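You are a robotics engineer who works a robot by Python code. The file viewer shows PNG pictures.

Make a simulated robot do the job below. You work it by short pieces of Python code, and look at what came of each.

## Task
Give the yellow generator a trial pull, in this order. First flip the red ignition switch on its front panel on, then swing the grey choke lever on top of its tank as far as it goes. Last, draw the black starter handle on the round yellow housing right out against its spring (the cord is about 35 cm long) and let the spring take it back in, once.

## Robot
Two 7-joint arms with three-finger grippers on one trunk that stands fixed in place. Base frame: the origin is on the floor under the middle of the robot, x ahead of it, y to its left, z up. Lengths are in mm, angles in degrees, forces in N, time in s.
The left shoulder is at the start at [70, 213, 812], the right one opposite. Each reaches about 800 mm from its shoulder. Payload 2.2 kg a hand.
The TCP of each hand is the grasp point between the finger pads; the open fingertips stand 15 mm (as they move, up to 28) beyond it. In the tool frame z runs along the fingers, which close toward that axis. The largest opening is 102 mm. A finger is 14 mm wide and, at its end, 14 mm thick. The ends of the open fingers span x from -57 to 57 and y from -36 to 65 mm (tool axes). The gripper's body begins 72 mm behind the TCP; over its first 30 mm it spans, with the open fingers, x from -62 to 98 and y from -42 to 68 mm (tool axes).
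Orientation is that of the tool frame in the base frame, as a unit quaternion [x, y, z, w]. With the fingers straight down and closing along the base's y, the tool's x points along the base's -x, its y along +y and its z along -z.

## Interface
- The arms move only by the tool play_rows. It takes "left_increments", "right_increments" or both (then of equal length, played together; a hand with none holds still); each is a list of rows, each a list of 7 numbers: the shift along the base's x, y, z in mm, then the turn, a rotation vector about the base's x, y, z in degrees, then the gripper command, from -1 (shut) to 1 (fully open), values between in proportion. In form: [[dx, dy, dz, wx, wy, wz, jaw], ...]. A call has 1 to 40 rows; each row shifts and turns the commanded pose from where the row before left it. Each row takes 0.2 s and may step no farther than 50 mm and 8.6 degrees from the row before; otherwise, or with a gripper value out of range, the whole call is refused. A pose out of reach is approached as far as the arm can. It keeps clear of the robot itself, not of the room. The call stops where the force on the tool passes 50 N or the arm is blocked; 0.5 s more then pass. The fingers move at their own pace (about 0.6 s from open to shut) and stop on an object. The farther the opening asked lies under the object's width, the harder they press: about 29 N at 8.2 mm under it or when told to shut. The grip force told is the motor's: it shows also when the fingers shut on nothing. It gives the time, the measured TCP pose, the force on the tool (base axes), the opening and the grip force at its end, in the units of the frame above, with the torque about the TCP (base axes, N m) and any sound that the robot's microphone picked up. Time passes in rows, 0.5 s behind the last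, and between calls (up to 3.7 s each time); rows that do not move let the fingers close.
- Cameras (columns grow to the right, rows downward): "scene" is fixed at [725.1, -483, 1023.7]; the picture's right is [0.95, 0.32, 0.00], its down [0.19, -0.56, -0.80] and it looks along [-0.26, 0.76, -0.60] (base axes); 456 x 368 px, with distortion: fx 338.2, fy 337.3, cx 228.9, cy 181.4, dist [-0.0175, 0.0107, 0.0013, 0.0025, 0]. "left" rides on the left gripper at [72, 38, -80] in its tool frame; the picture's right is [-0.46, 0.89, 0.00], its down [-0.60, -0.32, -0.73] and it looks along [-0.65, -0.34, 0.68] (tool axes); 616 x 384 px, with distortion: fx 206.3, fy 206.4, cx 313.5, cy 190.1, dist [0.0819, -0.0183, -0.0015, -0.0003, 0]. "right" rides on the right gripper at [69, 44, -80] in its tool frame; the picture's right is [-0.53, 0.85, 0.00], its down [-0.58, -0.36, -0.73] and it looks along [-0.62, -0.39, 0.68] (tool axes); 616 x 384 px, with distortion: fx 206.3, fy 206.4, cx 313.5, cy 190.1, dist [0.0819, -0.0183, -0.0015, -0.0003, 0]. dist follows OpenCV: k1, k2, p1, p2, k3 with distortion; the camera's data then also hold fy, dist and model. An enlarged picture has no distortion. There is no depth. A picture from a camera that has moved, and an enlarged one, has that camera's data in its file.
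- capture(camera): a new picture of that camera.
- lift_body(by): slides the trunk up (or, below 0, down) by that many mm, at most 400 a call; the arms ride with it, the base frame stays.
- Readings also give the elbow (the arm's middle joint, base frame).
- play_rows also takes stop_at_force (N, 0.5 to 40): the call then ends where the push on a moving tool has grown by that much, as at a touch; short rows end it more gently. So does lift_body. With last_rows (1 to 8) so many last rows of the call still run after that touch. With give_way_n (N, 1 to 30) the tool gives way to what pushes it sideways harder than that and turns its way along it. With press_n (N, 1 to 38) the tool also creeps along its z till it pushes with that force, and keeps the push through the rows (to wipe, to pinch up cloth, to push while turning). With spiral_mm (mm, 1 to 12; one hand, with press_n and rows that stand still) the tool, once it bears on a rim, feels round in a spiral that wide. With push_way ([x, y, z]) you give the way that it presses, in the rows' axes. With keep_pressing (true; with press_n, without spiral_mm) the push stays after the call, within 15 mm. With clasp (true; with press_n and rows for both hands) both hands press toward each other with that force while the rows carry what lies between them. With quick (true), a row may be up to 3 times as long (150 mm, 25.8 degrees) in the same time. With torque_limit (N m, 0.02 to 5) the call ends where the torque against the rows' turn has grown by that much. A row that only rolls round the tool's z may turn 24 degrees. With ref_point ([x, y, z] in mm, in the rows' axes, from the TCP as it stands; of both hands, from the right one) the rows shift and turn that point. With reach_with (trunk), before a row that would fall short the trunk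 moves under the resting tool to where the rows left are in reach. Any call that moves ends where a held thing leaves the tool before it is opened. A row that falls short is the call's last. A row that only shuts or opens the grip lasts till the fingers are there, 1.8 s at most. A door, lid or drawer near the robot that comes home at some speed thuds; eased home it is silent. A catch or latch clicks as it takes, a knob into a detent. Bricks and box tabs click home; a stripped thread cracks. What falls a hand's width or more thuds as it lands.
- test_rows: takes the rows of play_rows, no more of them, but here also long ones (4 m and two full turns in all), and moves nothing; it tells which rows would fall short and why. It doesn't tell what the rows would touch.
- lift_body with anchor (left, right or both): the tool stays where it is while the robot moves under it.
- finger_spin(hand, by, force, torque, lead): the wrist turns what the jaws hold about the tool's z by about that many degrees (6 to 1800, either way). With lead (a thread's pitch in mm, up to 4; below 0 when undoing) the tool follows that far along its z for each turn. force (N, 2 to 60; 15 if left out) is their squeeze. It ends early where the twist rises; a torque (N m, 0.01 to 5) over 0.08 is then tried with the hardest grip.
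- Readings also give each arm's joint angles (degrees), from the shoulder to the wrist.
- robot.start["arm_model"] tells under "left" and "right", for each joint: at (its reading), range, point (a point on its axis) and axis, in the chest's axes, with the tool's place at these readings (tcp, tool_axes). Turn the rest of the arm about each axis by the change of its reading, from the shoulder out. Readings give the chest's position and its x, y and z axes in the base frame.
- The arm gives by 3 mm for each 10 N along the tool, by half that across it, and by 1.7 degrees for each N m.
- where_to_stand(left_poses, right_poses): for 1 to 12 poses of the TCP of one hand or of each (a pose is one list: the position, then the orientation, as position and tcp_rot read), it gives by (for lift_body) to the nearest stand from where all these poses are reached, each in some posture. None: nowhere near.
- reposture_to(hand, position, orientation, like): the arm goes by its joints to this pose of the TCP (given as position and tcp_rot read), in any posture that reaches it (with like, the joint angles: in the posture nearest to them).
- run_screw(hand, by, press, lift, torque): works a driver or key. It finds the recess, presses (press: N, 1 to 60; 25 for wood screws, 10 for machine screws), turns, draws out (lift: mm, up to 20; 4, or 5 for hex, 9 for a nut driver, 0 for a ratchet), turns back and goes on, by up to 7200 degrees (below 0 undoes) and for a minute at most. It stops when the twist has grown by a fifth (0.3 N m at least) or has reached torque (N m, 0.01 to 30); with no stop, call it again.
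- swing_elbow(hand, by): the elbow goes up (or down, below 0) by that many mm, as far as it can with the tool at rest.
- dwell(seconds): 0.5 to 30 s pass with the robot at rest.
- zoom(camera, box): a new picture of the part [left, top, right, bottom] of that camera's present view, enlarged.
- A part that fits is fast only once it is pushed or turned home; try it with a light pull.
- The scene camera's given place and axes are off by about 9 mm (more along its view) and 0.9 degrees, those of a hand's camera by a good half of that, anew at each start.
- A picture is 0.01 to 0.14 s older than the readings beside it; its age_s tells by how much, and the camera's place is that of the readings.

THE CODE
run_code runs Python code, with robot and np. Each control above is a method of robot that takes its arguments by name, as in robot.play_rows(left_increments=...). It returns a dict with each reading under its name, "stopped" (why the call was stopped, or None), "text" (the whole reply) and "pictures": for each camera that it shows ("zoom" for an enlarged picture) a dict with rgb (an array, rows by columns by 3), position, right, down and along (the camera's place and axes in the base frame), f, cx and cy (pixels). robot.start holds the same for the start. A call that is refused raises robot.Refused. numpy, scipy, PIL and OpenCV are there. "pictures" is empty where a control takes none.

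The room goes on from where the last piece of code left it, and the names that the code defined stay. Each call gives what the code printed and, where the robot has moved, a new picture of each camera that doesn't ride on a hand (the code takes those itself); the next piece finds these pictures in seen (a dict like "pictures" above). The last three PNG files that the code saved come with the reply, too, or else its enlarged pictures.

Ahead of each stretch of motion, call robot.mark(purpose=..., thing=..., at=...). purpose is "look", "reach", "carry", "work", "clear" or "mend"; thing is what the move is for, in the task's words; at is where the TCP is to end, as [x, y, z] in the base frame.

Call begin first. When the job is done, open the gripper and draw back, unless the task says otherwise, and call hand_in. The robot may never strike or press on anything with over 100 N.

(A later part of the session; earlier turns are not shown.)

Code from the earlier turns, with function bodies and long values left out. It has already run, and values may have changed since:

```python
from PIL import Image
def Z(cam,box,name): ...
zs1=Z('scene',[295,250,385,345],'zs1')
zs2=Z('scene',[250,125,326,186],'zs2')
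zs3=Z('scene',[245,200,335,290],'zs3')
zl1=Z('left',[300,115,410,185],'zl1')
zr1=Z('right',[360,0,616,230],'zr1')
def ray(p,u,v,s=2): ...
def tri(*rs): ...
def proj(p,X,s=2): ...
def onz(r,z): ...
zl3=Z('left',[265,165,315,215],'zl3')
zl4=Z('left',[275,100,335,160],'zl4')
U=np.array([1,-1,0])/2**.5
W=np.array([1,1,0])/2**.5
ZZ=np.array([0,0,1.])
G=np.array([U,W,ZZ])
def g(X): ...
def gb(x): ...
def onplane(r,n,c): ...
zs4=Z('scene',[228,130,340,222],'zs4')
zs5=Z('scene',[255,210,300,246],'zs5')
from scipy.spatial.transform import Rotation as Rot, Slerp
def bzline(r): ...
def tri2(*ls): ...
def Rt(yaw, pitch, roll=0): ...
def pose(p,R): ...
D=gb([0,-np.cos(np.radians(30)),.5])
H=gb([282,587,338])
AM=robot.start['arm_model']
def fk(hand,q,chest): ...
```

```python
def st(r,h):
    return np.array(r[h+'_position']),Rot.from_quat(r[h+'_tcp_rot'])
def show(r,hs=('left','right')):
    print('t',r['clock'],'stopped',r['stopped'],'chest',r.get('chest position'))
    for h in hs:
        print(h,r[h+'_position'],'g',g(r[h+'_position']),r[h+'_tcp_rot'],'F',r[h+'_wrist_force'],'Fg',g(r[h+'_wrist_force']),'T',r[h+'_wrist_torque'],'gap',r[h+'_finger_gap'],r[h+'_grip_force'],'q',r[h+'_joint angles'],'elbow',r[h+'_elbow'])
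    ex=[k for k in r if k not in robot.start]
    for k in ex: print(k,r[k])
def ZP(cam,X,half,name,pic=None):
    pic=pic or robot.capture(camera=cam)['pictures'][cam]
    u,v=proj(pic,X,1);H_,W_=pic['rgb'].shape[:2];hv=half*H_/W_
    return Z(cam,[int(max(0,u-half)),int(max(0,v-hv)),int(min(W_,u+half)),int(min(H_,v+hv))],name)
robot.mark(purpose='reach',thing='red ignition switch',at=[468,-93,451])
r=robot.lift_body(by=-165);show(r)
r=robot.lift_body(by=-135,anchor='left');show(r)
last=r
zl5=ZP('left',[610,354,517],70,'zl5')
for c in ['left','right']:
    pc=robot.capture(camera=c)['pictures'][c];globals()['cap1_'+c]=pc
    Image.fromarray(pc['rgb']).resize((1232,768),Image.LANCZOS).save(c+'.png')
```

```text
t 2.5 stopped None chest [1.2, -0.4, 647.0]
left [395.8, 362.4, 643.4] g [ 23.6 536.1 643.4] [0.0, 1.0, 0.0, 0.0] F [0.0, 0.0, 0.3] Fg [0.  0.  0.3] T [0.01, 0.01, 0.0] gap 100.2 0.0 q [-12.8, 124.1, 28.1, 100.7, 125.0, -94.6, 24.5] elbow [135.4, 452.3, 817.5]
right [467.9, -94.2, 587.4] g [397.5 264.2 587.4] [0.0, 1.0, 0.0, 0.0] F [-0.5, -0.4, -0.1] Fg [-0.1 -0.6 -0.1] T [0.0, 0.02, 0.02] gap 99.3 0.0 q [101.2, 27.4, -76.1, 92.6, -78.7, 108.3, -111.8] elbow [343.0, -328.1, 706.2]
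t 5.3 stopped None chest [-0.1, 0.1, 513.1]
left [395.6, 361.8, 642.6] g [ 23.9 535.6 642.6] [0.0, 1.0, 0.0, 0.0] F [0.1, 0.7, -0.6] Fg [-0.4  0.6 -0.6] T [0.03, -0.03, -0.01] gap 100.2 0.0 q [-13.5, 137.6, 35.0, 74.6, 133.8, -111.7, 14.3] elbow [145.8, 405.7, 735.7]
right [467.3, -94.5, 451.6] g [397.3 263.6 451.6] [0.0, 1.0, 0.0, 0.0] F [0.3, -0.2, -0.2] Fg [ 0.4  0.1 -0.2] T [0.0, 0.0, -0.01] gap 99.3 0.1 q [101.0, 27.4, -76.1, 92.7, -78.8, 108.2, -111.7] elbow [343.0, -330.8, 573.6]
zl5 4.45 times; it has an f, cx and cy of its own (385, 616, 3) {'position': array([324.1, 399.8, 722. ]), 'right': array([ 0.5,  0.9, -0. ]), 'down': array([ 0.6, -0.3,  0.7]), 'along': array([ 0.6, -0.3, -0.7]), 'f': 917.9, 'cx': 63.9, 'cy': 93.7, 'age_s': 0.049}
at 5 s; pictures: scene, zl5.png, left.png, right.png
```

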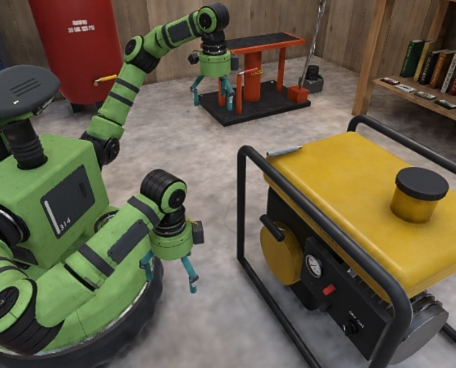

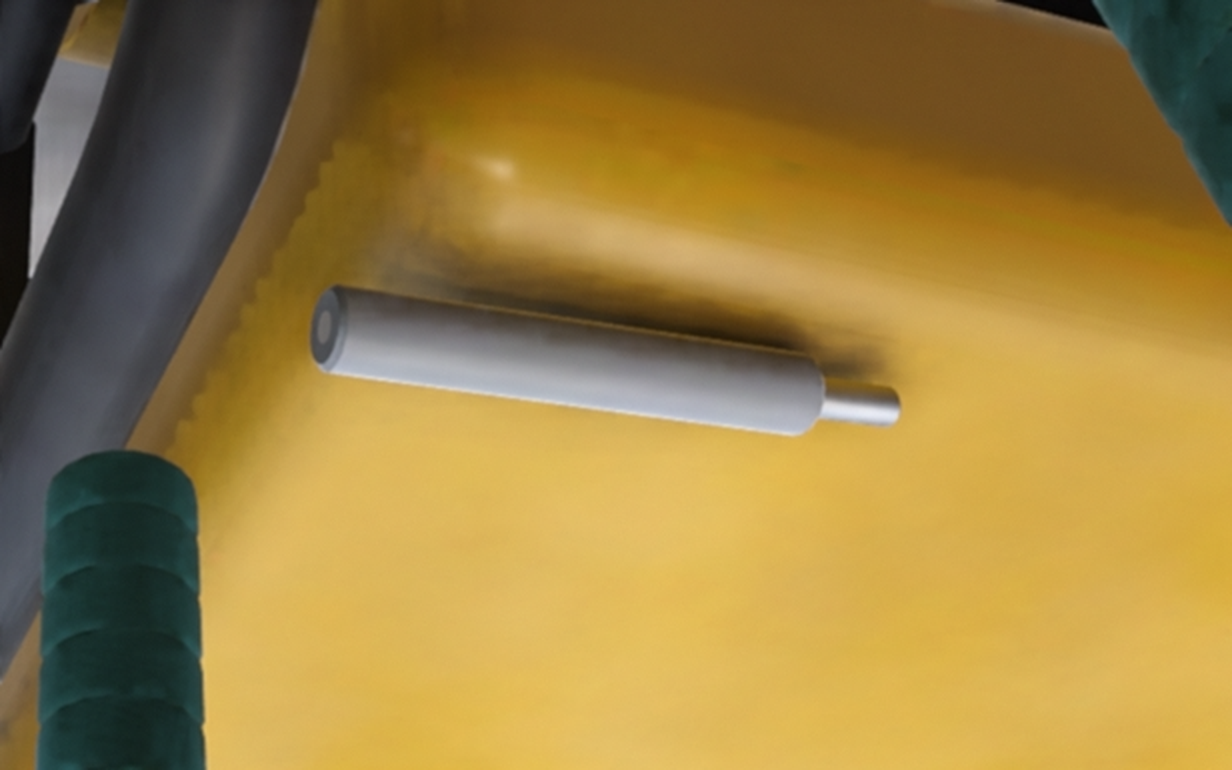

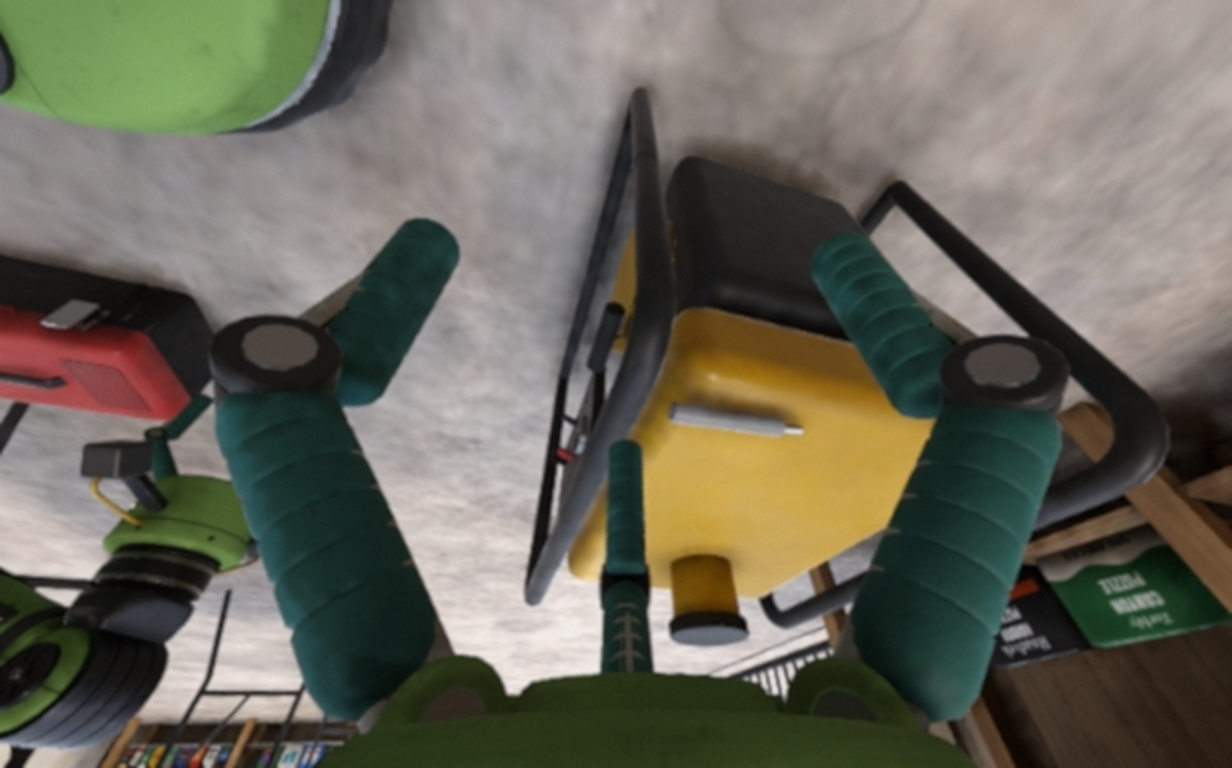

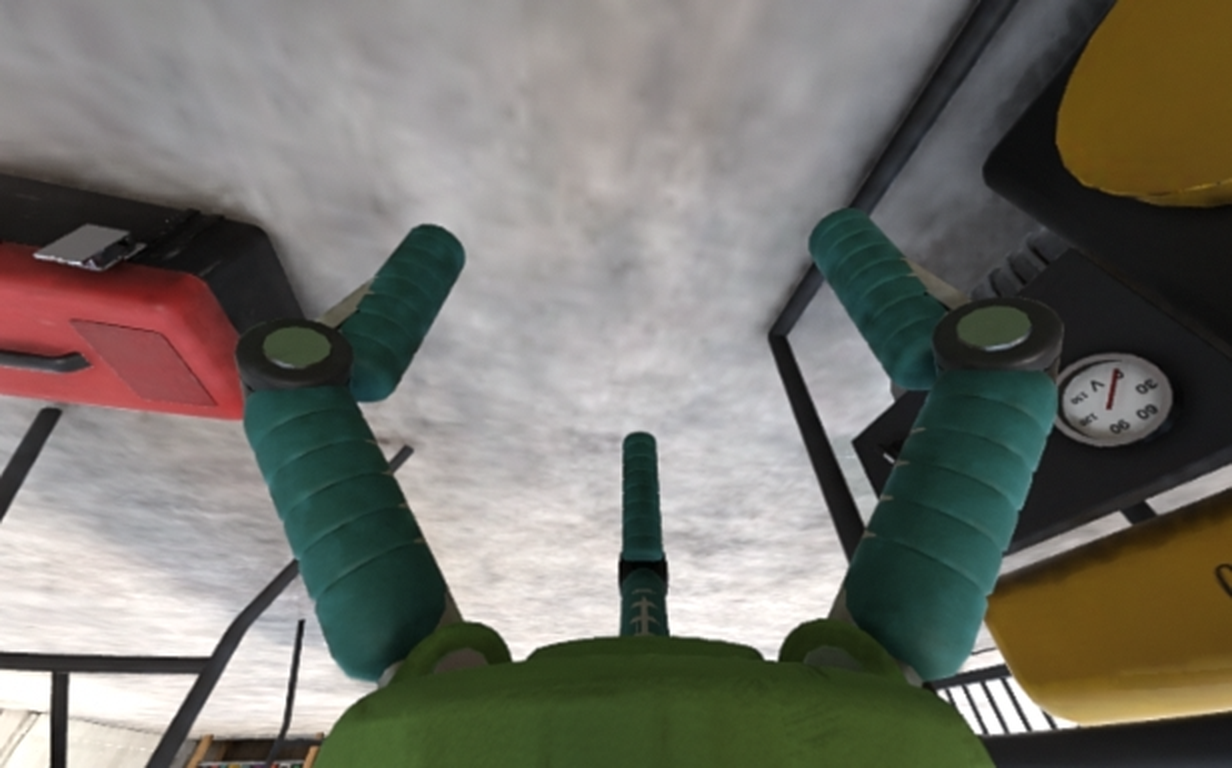

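```python
def rows_from(p0,R0,ps,Rs,jaws):
    rows=[];pp=np.array(p0,float);Rp=R0
    if np.isscalar(jaws): jaws=[jaws]*len(ps)
    for p,R,j in zip(ps,Rs,jaws):
        rows.append([float(v) for v in np.r_[p-pp,np.degrees((R*Rp.inv()).as_rotvec()),j]]);pp=p;Rp=R
    return rows
def ease(n):
    t=np.arange(1,n+1)/n; return 0.35*t+0.65*(3*t**2-2*t**3)
def path(p0,R0,p1,R1,jaw,via=None,n=None,vmax=40,wmax=7.5,jaw0=None):
    p0=np.array(p0,float);p1=np.array(p1,float)
    sl=Slerp([0,1],Rot.concatenate([R0,R1]))
    for k in ([n] if n else range(2,41)):
        s=np.clip(ease(k),0,1)
        if via is None: ps=[p0+(p1-p0)*t for t in s]
        else: ps=[(1-t)**2*p0+2*t*(1-t)*np.array(via)+t*t*p1 for t in s]
        js=jaw if jaw0 is None else [jaw0+(jaw-jaw0)*min(1,(i+1)/max(1,k*0.6)) for i in range(k)]
        rows=rows_from(p0,R0,ps,sl(s),js);a=np.array(rows)
        if np.linalg.norm(a[:,:3],axis=1).max()<=vmax and np.linalg.norm(a[:,3:6],axis=1).max()<=wmax: break
    return rows
print('lever tip',g(tri(ray(zs2,209,361),ray(zl1,345,335),ray(zl5,325,327))[0]),g(tri(ray(zl1,345,335),ray(zl5,325,327))[0]))
print('lever pivot',g(tri(ray(zs2,622,270),ray(zl1,886,453),ray(zl5,892,407))[0]),g(tri(ray(zl1,886,453),ray(zl5,892,407))[0]))
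print('gauge',g(tri(ray(zs3,650,548),ray(zr1,649,326),ray(cap1_right,1113,399))[0]),g(tri(ray(zr1,649,326),ray(cap1_right,1113,399))[0]))
Rs=Rt(27,12);zs=Rs.as_matrix()[:,2]
pre=gb([527,588,325])-70*zs
p0,R0=st(last,'right')
rowsA=path(p0,R0,pre,Rs,-1,via=pre-zs*110+[0,0,20],jaw0=1)
print(len(rowsA),pre,g(pre))
ext=rowsA+[[*(zs*45),0,0,0,-1],[0,0,40,0,0,0,-1]]
print(robot.test_rows(right_increments=[[float(v) for v in x] for x in ext])['text'])
zl6=ZP('left',gb([527,585,330]),35,'zl6')
```

```text
lever tip [180.4 621.5 519.7] [187.2 624.1 511.2]
lever pivot [179.8 739.9 512. ] [185.4 744.6 504.3]
gauge [458.8 596.1 352.8] [460.9 596.6 348.7]
18 [727.4  12.  339.6] [505.8 522.9 339.6]
every row is in reach
zl6 8.87 times; it has an f, cx and cy of its own (385, 616, 3) {'position': array([324.1, 399.8, 722. ]), 'right': array([ 0.5,  0.9, -0. ]), 'down': array([ 0.6, -0.3,  0.7]), 'along': array([ 0.6, -0.3, -0.7]), 'f': 1829.3, 'cx': 576.2, 'cy': -84.8, 'age_s': 0.049}
at 5 s; pictures: scene, zl6.png
```

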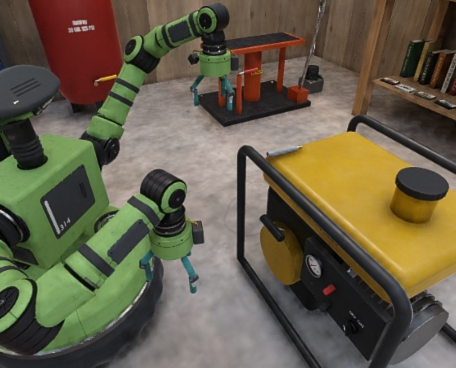

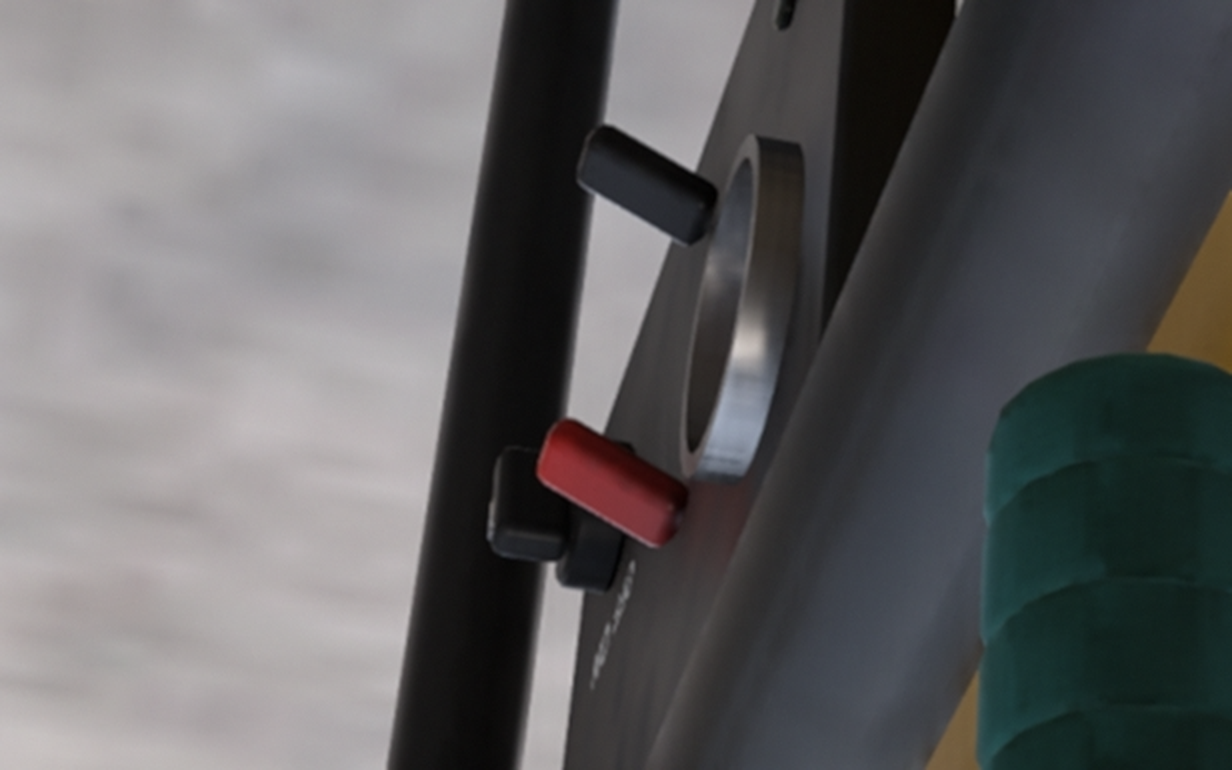

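```python
pre=gb([527,588,322])-70*zs
rowsA=path(p0,R0,pre,Rs,-1,via=pre-zs*110+[0,0,20],jaw0=1)
robot.mark(purpose='reach',thing='red ignition switch',at=[float(v) for v in pre])
r=robot.play_rows(right_increments=rowsA);show(r);last=r
print(r['pictures'].keys())
cap2_right=robot.capture(camera='right')['pictures']['right']
Image.fromarray(cap2_right['rgb']).resize((1232,768),Image.LANCZOS).save('right.png')
zl7=ZP('left',gb([520,560,335]),45,'zl7')
zs7=ZP('scene',gb([520,560,330]),48,'zs7')
```

```text
t 9.7 stopped None chest [-0.1, 0.1, 512.8]
left [395.6, 362.0, 642.2] g [ 23.8 535.7 642.2] [0.0, 1.0, 0.0, 0.0] F [0.0, 0.4, 0.9] Fg [-0.3  0.3  0.9] T [-0.01, 0.0, 0.0] gap 100.2 0.0 q [-13.4, 137.6, 35.0, 74.6, 133.8, -111.7, 14.3] elbow [148.7, 406.6, 735.0]
right [727.3, 14.0, 336.2] g [504.4 524.2 336.2] [0.407, 0.662, 0.536, 0.329] F [0.6, -0.1, 0.1] Fg [0.5 0.4 0.1] T [0.02, 0.0, 0.01] gap 0.0 29.0 q [48.3, 6.5, -40.0, 70.5, -164.2, 29.3, -72.1] elbow [306.8, -230.0, 327.7]
right joints allow a turn about the tool's z of [90.0, -100.0]
dict_keys([])
zl7 6.80 times; it has an f, cx and cy of its own (385, 616, 3) {'position': array([324.1, 399.9, 721.6]), 'right': array([ 0.5,  0.9, -0. ]), 'down': array([ 0.6, -0.3,  0.7]), 'along': array([ 0.6, -0.3, -0.7]), 'f': 1401.9, 'cx': 565.9, 'cy': -13.2, 'age_s': 0.026}
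zs7 4.75 times; it has an f, cx and cy of its own (373, 456, 3) {'position': array([ 725.1, -483. , 1023.7]), 'right': array([0.9, 0.3, 0. ]), 'down': array([ 0.2, -0.6, -0.8]), 'along': array([-0.3,  0.8, -0.6]), 'f': 1605.5, 'cx': -175.8, 'cy': -371.5, 'age_s': 0.045}
at 10 s; pictures: scene, right.png, zl7.png, zs7.png
```

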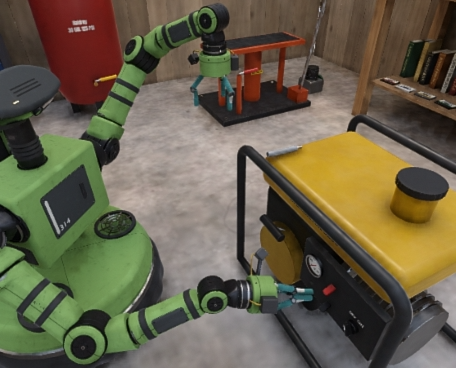

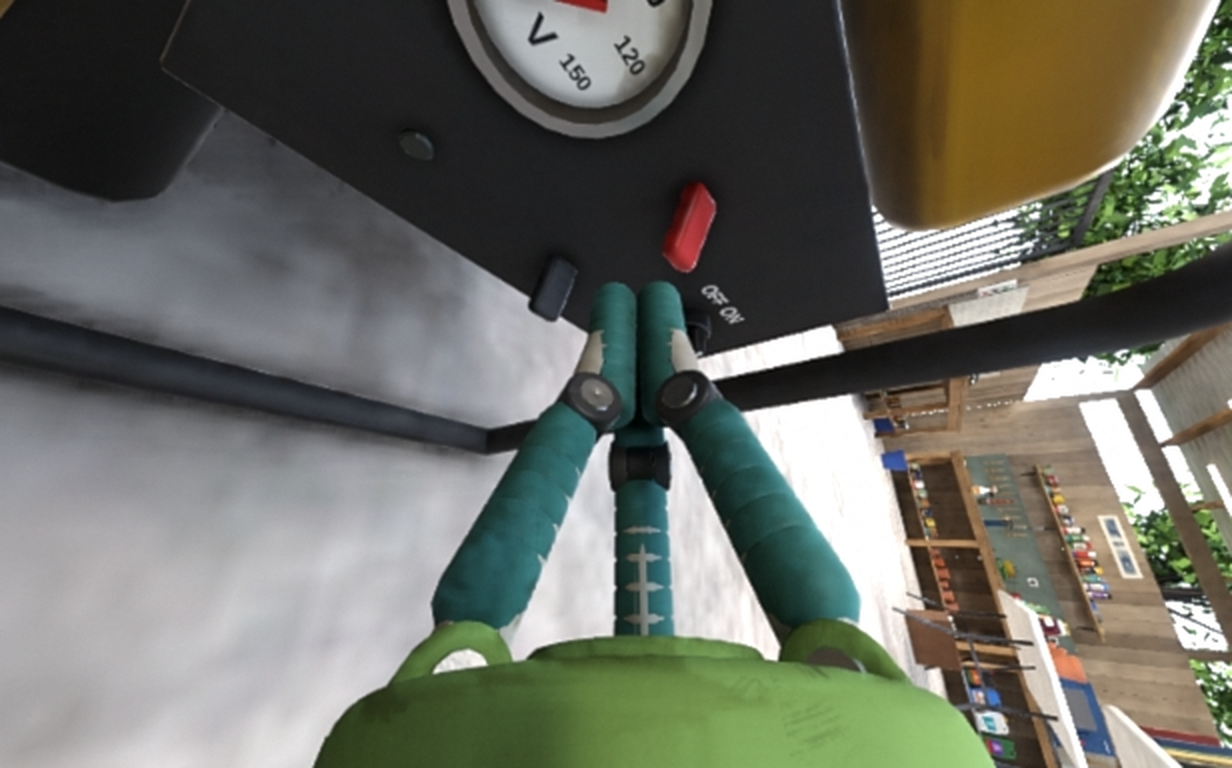

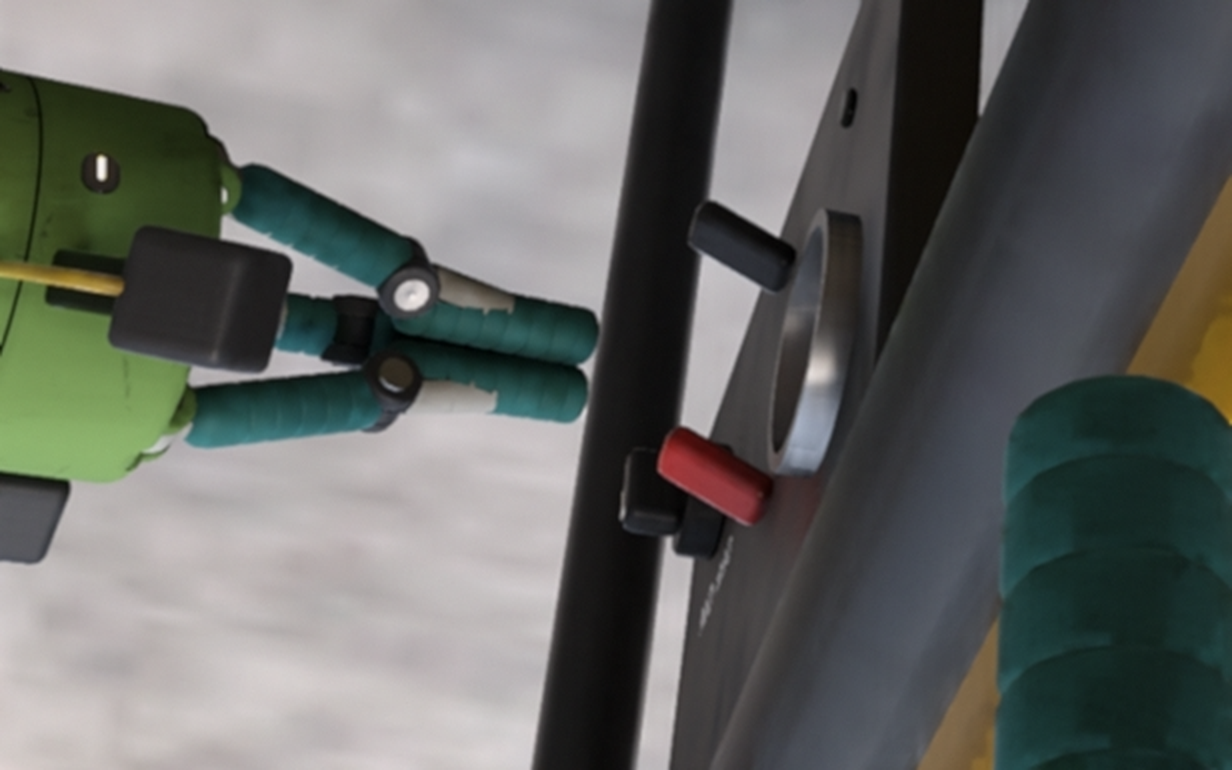

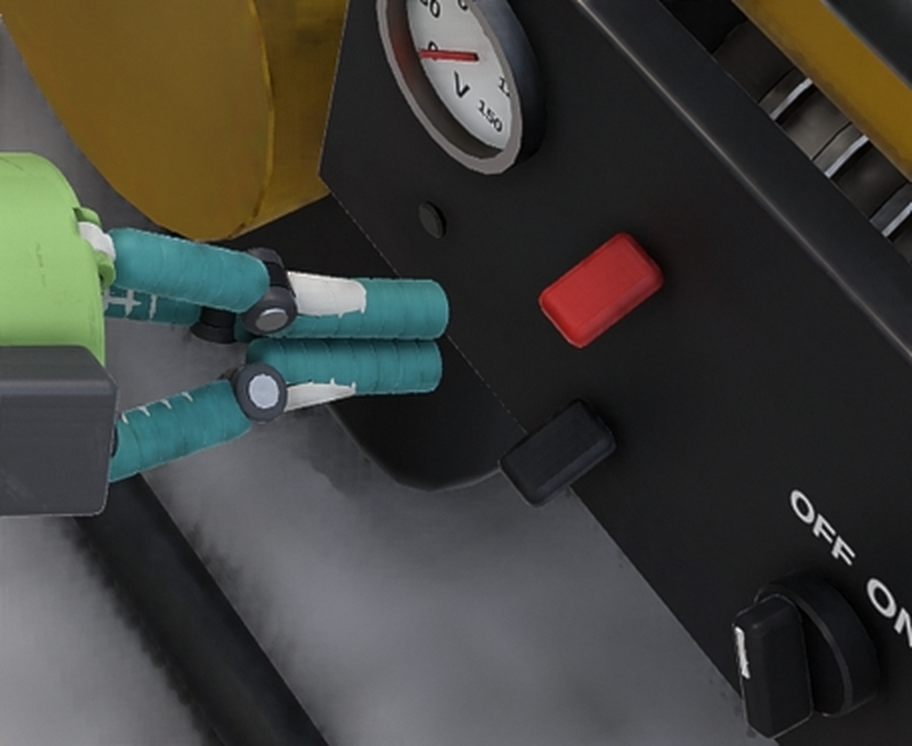

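```python
p,R=st(last,'right')
X,e=tri(ray(zs7,446,308),ray(zl7,586,396));print('top tip',g(X),e,'tool',R.inv().apply(X-p))
X,e=tri(ray(zs7,446,308),ray(zl7,586,396),ray(cap2_right,658,292));print('top tip3',g(X),e,'tool',R.inv().apply(X-p))
X,e=tri(ray(zs7,561,322),ray(zl7,669,450));print('red tip',g(X),e)
X,e=tri(ray(zs7,561,322),ray(zl7,669,450),ray(cap2_right,679,261));print('red tip3',g(X),e)
X,e=tri(ray(zs7,642,260),ray(zl7,762,503));print('red root',g(X),e)
X,e=tri(ray(zs7,642,260),ray(zl7,762,503),ray(cap2_right,701,194));print('red root3',g(X),e)
X,e=tri(ray(zs7,518,484),ray(zl7,699,222),ray(cap2_right,543,313));print('black tip3',g(X),e)
X,e=tri(ray(zs7,597,424),ray(zl7,787,271),ray(cap2_right,565,264));print('black root3',g(X),e)
X,e=tri(ray(zs7,320,176),ray(cap2_right,162,64));print('panel corner',g(X),e)
X,e=tri(ray(zs7,430,220),ray(zl7,846,107),ray(cap2_right,416,145));print('led',g(X),e)
```

```text
top tip [510.4 554.8 346.1] [3.5, 3.5] tool [ 3.8 16.1 28.2]
top tip3 [511.6 553.5 344.6] [5.4, 2.0, 3.6] tool [ 2.2 14.4 27.7]
red tip [526.4 577.3 346.6] [3.4, 3.4]
red tip3 [528.  575.9 344.5] [5.8, 1.5, 4.4]
red root [526.2 600.7 356.9] [3.0, 3.0]
red root3 [528.  599.7 354.5] [5.3, 1.4, 4.2]
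black tip3 [527.5 576.2 276.8] [5.4, 2.7, 3.2]
black root3 [528.3 599.5 286.8] [5.7, 2.4, 4.4]
panel corner [414.1 601.9 253.6] [4.4, 4.4]
led [459.6 599.6 287.3] [5.7, 2.6, 4.5]
at 10 s; pictures: none, as the robot has not moved
```

```python
p1=p+gb([18.5,35.5,-21])
rows=path(p,R,p1,R,-1,via=p+gb([8,12,-20]),n=5)
robot.mark(purpose='reach',thing='red ignition switch',at=[float(v) for v in p1])
r=robot.play_rows(right_increments=rows,stop_at_force=6);show(r,['right']);last=r
if r['stopped'] is None:
    robot.mark(purpose='work',thing='red ignition switch',at=[float(v) for v in p1+[0,0,26]])
    r=robot.play_rows(right_increments=[[0,0,d,0,0,0,-1] for d in (4,4,4,4,3,3,2,2)],stop_at_force=12);show(r,['right']);last=r
    print(r['text'])
cap3_right=robot.capture(camera='right')['pictures']['right']
zr8=ZP('right',gb([528,585,348]),70,'zr8')
zl8=ZP('left',gb([520,560,335]),45,'zl8')
zs8=ZP('scene',gb([520,560,330]),48,'zs8')
```

```text
t 12.1 stopped None chest [-0.1, 0.1, 512.8]
right [765.6, 24.7, 316.1] g [523.9 558.8 316.1] [0.406, 0.663, 0.536, 0.329] F [-0.4, 0.9, -0.2] Fg [-0.9  0.4 -0.2] T [0.03, -0.03, 0.0] gap 0.0 29.1 q [56.1, 1.5, -44.5, 49.7, -157.7, 17.4, -75.5] elbow [334.2, -203.7, 361.2]
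right joints allow a turn about the tool's z of [110.0, -110.0]
t 14.2 stopped None chest [-0.1, 0.1, 512.8]
right [764.9, 25.0, 342.4] g [523.2 558.5 342.4] [0.406, 0.663, 0.536, 0.329] F [-0.1, -0.3, 0.4] Fg [ 0.1 -0.3  0.4] T [0.02, 0.02, 0.01] gap 0.0 28.8 q [57.4, 2.2, -43.9, 53.3, -157.6, 21.6, -74.9] elbow [336.3, -203.7, 367.1]
right joints allow a turn about the tool's z of [100.0, -120.0]
heard click
clock: 14.2
left_position: [395.6, 361.9, 642.2]
left_tcp_rot: [0.0, 1.0, 0.0, 0.0]
left_wrist_force: [-0.4, 1.2, -0.2]
left_wrist_torque: [0.0, 0.03, -0.02]
left_finger_gap: 100.2
left_grip_force: 0.2
left_joint angles: [-13.4, 137.6, 35.0, 74.7, 133.8, -111.7, 14.3]
left_elbow: [148.7, 406.6, 735.0]
right_position: [764.9, 25.0, 342.4]
right_tcp_rot: [0.406, 0.663, 0.536, 0.329]
right_wrist_force: [-0.1, -0.3, 0.4]
right_wrist_torque: [0.02, 0.02, 0.01]
right_finger_gap: 0.0
right_grip_force: 28.8
right_joint angles: [57.4, 2.2, -43.9, 53.3, -157.6, 21.6, -74.9]
right_elbow: [336.3, -203.7, 367.1]
right joints allow a turn about the tool's z of: [100.0, -120.0]
trunk travel left (down, up): [-49.0, 891.0]
chest position: [-0.1, 0.1, 512.8]
chest axes: [[1.0, 0.0, 0.0], [0.0, 1.0, 0.0], [0.0, 0.0, 1.0]]
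heard: click
zr8 4.44 times; it has an f, cx and cy of its own (385, 616, 3) {'position': array([674.7,  55.2, 400.8]), 'right': array([ 0.4, -0.4,  0.8]), 'down': array([-0.4, -0.9, -0.2]), 'along': array([ 0.8, -0.3, -0.5]), 'f': 916.7, 'cx': 253.7, 'cy': 387.2, 'age_s': 0.045}
zl8 6.80 times; it has an f, cx and cy of its own (385, 616, 3) {'position': array([324.1, 399.9, 721.5]), 'right': array([ 0.5,  0.9, -0. ]), 'down': array([ 0.6, -0.3,  0.7]), 'along': array([ 0.6, -0.3, -0.7]), 'f': 1401.9, 'cx': 565.9, 'cy': -13.2, 'age_s': 0.04}
zs8 4.75 times; it has an f, cx and cy of its own (373, 456, 3) {'position': array([ 725.1, -483. , 1023.7]), 'right': array([0.9, 0.3, 0. ]), 'down': array([ 0.2, -0.6, -0.8]), 'along': array([-0.3,  0.8, -0.6]), 'f': 1605.5, 'cx': -175.8, 'cy': -371.5, 'age_s': 0.026}
at 14 s; pictures: scene, zr8.png, zl8.png, zs8.png
```

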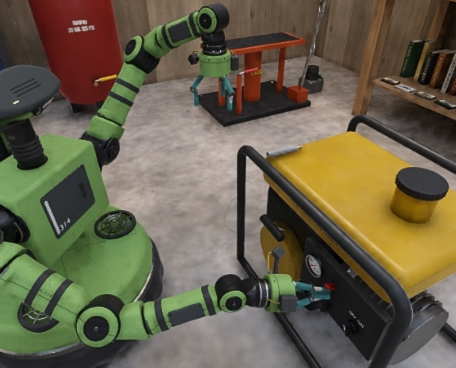

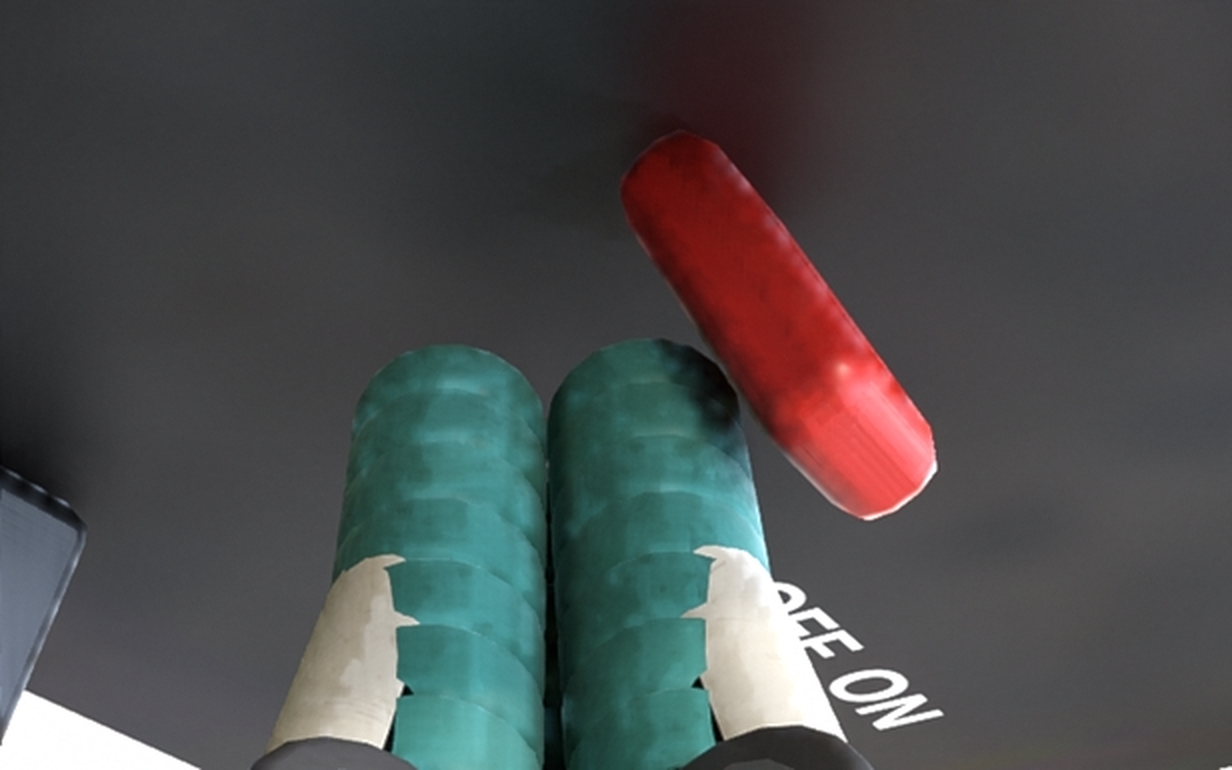

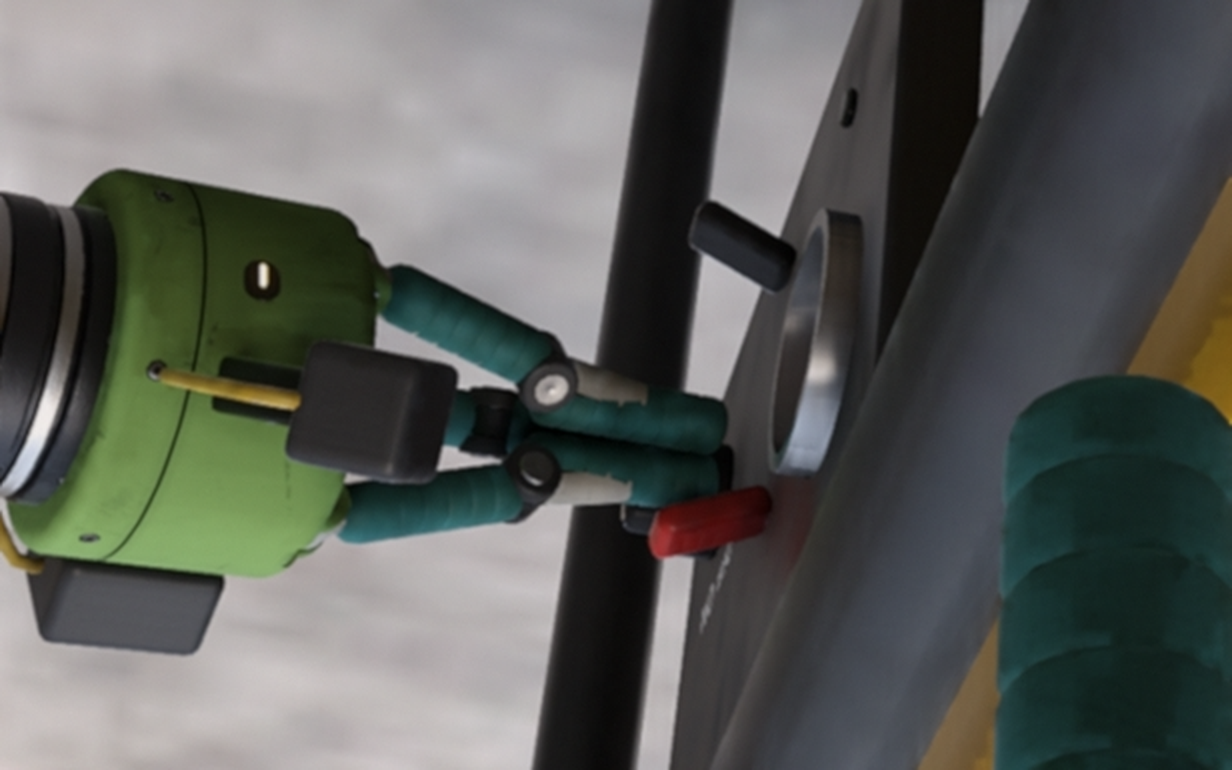

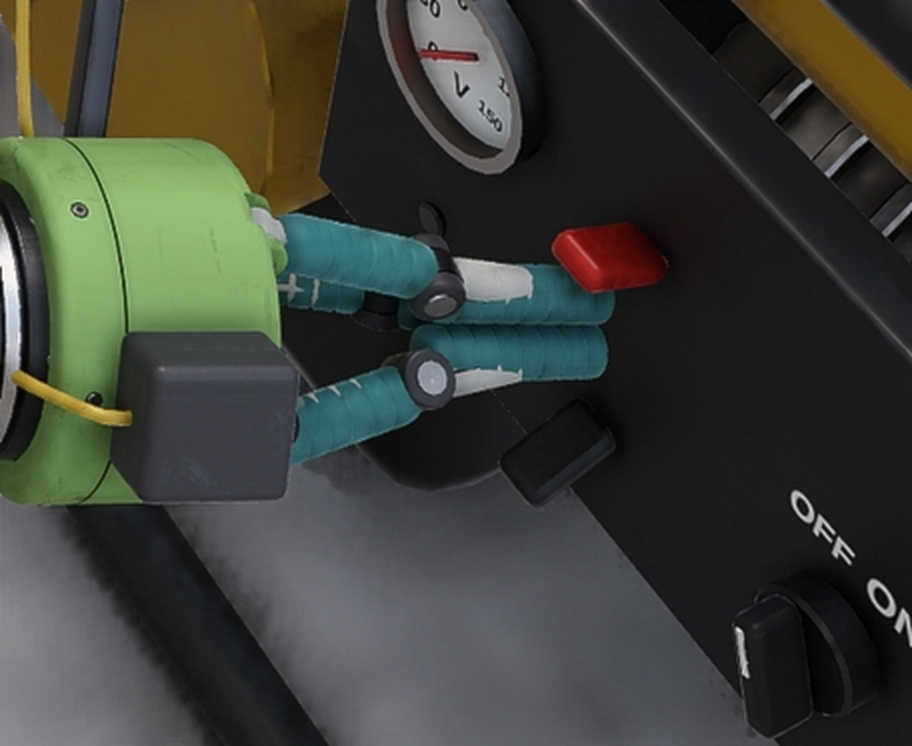

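```python
zl9=ZP('left',gb([180,730,510]),25,'zl9')
zl10=ZP('left',gb([400,760,500]),110,'zl10')
zs9=Z('scene',[375,155,456,235],'zs9')
```

```text
zl9 12.50 times; it has an f, cx and cy of its own (385, 616, 3) {'position': array([324.1, 399.9, 721.5]), 'right': array([ 0.5,  0.9, -0. ]), 'down': array([ 0.6, -0.3,  0.7]), 'along': array([ 0.6, -0.3, -0.7]), 'f': 2578.9, 'cx': -695.6, 'cy': -110.1, 'age_s': 0.04}
zl10 2.88 times; it has an f, cx and cy of its own (385, 616, 3) {'position': array([324.1, 399.9, 721.5]), 'right': array([ 0.5,  0.9, -0. ]), 'down': array([ 0.6, -0.3,  0.7]), 'along': array([ 0.6, -0.3, -0.7]), 'f': 593.3, 'cx': 197.9, 'cy': -12.3, 'age_s': 0.04}
zs9 4.63 times; it has an f, cx and cy of its own (373, 456, 3) {'position': array([ 725.1, -483. , 1023.7]), 'right': array([0.9, 0.3, 0. ]), 'down': array([ 0.2, -0.6, -0.8]), 'along': array([-0.3,  0.8, -0.6]), 'f': 1567.1, 'cx': -623.6, 'cy': 123.9, 'age_s': 0.026}
at 14 s; pictures: zl9.png, zl10.png, zs9.png
```

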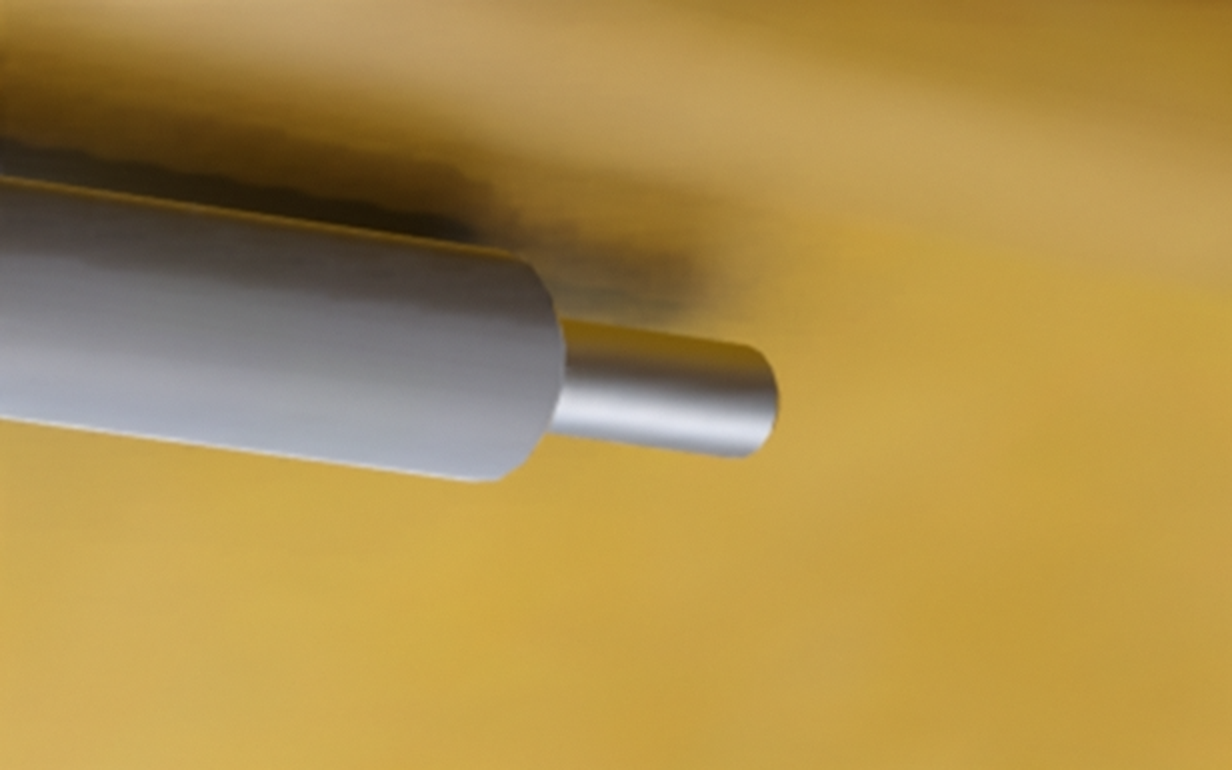

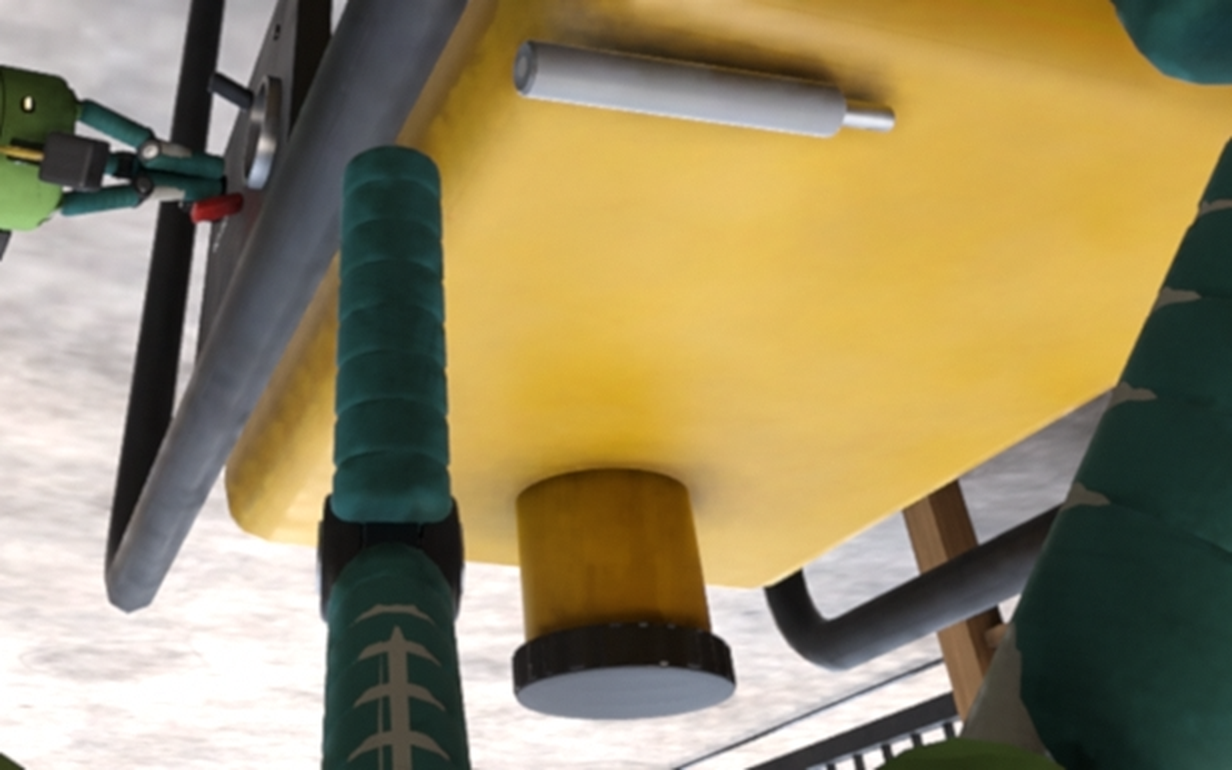

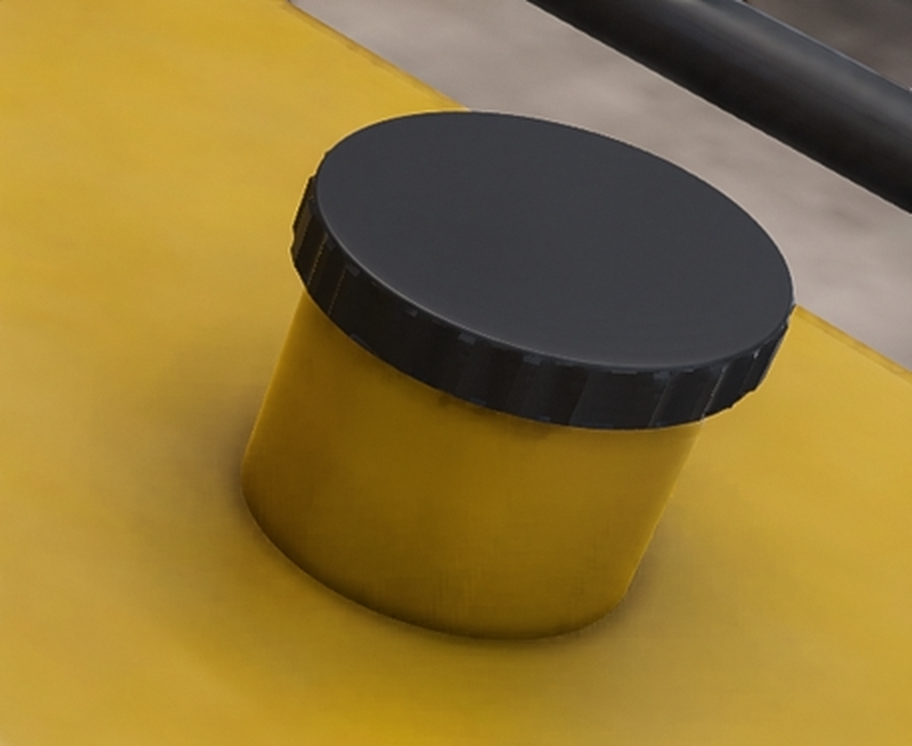

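```python
from scipy.optimize import least_squares
pS,RS=np.array([727.3,14.0,336.2]),Rot.from_quat([0.407,0.662,0.536,0.329])
obs={
'ltip':[('s',zs2,209,361),('l',zl1,345,335),('l',zl5,325,327)],
'lpiv':[('s',zs2,621,270),('l',zl1,886,453),('l',zl9,752,402)],
'hl':[('s',zs3,234,146),('l',zl4,656,238)],
'hr':[('s',zs3,383,319),('l',zl4,548,596),('r',zr1,776,82)],
'gauge':[('s',zs3,650,548),('r',zr1,649,326),('r',cap1_right,1113,399),('l',zl6,725,305)],
'ptr':[('s',zs1,817,573),('r',zr1,516,594),('r',cap2_right,887,310)],
'pbl':[('s',zs7,320,176),('r',zr1,640,200),('r',cap2_right,162,64),('r',cap1_right,1071,250)],
'led':[('s',zs7,430,220),('l',zl7,846,107),('r',cap2_right,416,145),('r',zr1,612,287)],
'rt':[('s',zs7,561,322),('l',zl7,669,450),('r',cap2_right,679,261),('l',zl3,527,370)],
'bt':[('s',zs7,518,484),('l',zl7,699,222),('r',cap2_right,543,313),('l',zl3,551,180)],
'ftip':[('s',zs7,446,308),('l',zl7,586,396),('r',cap2_right,658,292)],
}
def corr(c,p,x):
    e=x[{'s':0,'l':6,'r':12}[c]:][:6]
    M=np.array([p['right'],p['down'],p['along']]).T
    q=dict(p);q['position']=p['position']+M@e[:3];M=M@Rot.from_rotvec(np.radians(e[3:])).as_matrix()
    q['right'],q['down'],q['along']=M.T;return q
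def BA(obs,known):
    names=list(obs)
    x0=np.r_[np.zeros(18),np.concatenate([tri(*[ray(p,u,v) for c,p,u,v in obs[n]])[0] for n in names])]
    def res(x):
        out=list(x[:18]/np.array([5,5,8,.55,.55,.55]+[3,3,3,.3,.3,.3]*2))
        P={n:x[18+3*i:21+3*i] for i,n in enumerate(names)}
        for n in names:
            for c,p,u,v in obs[n]:
                o,d=ray(corr(c,p,x),u,v);out+=list(np.cross(P[n]-o,d)/(0.6+np.linalg.norm(P[n]-o)*0.001))
        for n,X in known.items(): out+=list((P[n]-X)/1.2)
        out.append((P['hl'][2]-P['hr'][2])/.5)
        return np.array(out)
    s=least_squares(res,x0);print('cost',s.cost,'\n',np.round(s.x[:18].reshape(3,6),2).tolist())
    P={n:s.x[18+3*i:21+3*i] for i,n in enumerate(names)}
    for n in names: print(n,g(P[n]))
    return s.x[:18],P
known={'ftip':pS+RS.apply([0,8.3,28])}
E,P=BA(obs,known)
circ=[('s',zs9,243,490),('s',zs9,300,570),('s',zs9,400,620),('s',zs9,510,639),('s',zs9,600,619),('l',zl10,525,488),('l',zl10,600,468),('l',zl10,680,482),('r',zr1,1020,538),('r',zr1,925,572)]
def rc(x): return [np.linalg.norm(onz(ray(corr(c,p,E),u,v),x[2])[:2]-x[:2])-x[3] for c,p,u,v in circ]
s=least_squares(rc,[900,150,500,45]);print('neck',g(s.x[:3]),s.x[3],s.fun)
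zt=s.x[2]
for c,p_,u,v in [('s',zs2,560,325),('s',zs2,620,300),('s',zs2,400,368),('l',zl9,450,215),('l',zl9,680,280),('l',zl1,780,385)]:
    print('shadow',c,g(onz(ray(corr(c,p_,E),u,v),zt)))
print('rail',tri2(bzline(ray(corr('s',zs4,E),500,470)),bzline(ray(corr('l',zl4,E),680,560)),bzline(ray(corr('r',zr1,E),1000,250))))
```

```text
cost 9.022325660165453 
 [[-2.01, 3.1, -7.32, -0.13, -0.02, 0.7], [0.75, -0.28, -1.5, 0.22, -0.03, -0.11], [-3.17, 1.59, -1.49, 0.28, 0.12, 0.1]]
ltip [181.6 622.3 514.4]
lpiv [181.  742.4 505.9]
hl [232.8 585.7 329.9]
hr [330.1 586.2 330. ]
gauge [459.8 594.1 350.3]
ptr [668.6 602.1 397.4]
pbl [412.8 602.8 242.5]
led [461.1 598.6 280.8]
rt [531.2 575.4 338.4]
bt [530.4 575.6 269.5]
ftip [513.9 552.1 338.7]
neck [520.5 801.4 498.8] 44.311406000555706 [ 1.3  1.8  0.4 -0.3 -0.4 -0.2  0.7  1.1 -2.7 -1.7]
shadow s [186.1 720.9 498.8]
shadow s [183.3 741.  498.8]
shadow s [184.5 675.  498.8]
shadow l [176.  717.2 498.8]
shadow l [177.6 736.6 498.8]
shadow l [176.9 717.  498.8]
rail (array([577.3, 530. ]), [1.6, 0.4, 1.3])
at 14 s; pictures: none, as the robot has not moved
```

```python
PIV=np.array([181.2,742.4,505.9]);RG=93.;EXT=9.
def lever_pose(th,psi,al=41,rg=RG,e=EXT,piv=PIV,rr=17.3,dx=0):
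    th,psi,al=np.radians([th,psi,al])
    l=np.array([0,np.cos(th),-np.sin(th)]);m=np.array([0,np.sin(th),np.cos(th)]);u=np.array([1.,0,0])
    k=-m*np.cos(psi)+u*np.sin(psi)
    z=l*np.cos(al)+k*np.sin(al);y=l*np.sin(al)-k*np.cos(al);x=np.cross(y,z)
    c=piv-rg*l
    tcp=c-(28-e)*z+rr/2*y+dx*x
    return gb(tcp),Rot.from_matrix(G.T@np.array([x,y,z]).T)
pl,Rl=st(last,'left')
pg,Rg=lever_pose(4,0);print(pg,Rg.as_quat(),Rt(45,45).as_quat())
zg=Rg.as_matrix()[:,2]
prel=pg-zg*25+[0,0,28]
JO=36/51-1
rowsL=path(pl,Rl,prel,Rg,JO,via=prel-zg*50+[0,0,25],jaw0=1)
arc=[lever_pose(th,ps) for th,ps in [(4,0),(10,0),(20,15),(30,40),(40,65),(50,85),(60,95),(70,105),(80,118),(90,130)]]
ext=rowsL+rows_from(prel,Rg,[a[0] for a in arc],[a[1] for a in arc],JO)
print(len(rowsL),robot.test_rows(left_increments=ext)['text'])
for a in arc:
    w=a[0]-213.5*a[1].as_matrix()[:,2];print(g(a[0]),w,np.linalg.norm(w-[70,213,513]).round())
```

```text
[582.3 326.1 531.9] [0.4 0.9 0.4 0.1] [0.4 0.9 0.4 0.1]
12 every row is in reach
[181.2 642.3 531.9] [475.6 219.3 682.9] 440.0
[181.2 645.6 542.3] [489.6 233.4 708.2] 463.0
[176.3 653.1 557.9] [486.5 288.5 740.2] 480.0
[169.  661.6 569.3] [462.9 351.3 742.8] 476.0
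[164.  669.7 577.4] [439.4 387.  726.3] 461.0
[162.3 678.3 584.8] [429.1 396.9 716.1] 452.0
[162.3 690.1 593.1] [439.6 407.5 726.6] 469.0
[162.9 703.  599.8] [453.5 414.6 738.8] 489.0
[164.4 716.  604.5] [469.5 411.9 751.7] 506.0
[166.7 730.2 607.6] [494.6 410.7 768.7] 534.0
at 14 s; pictures: scene
```

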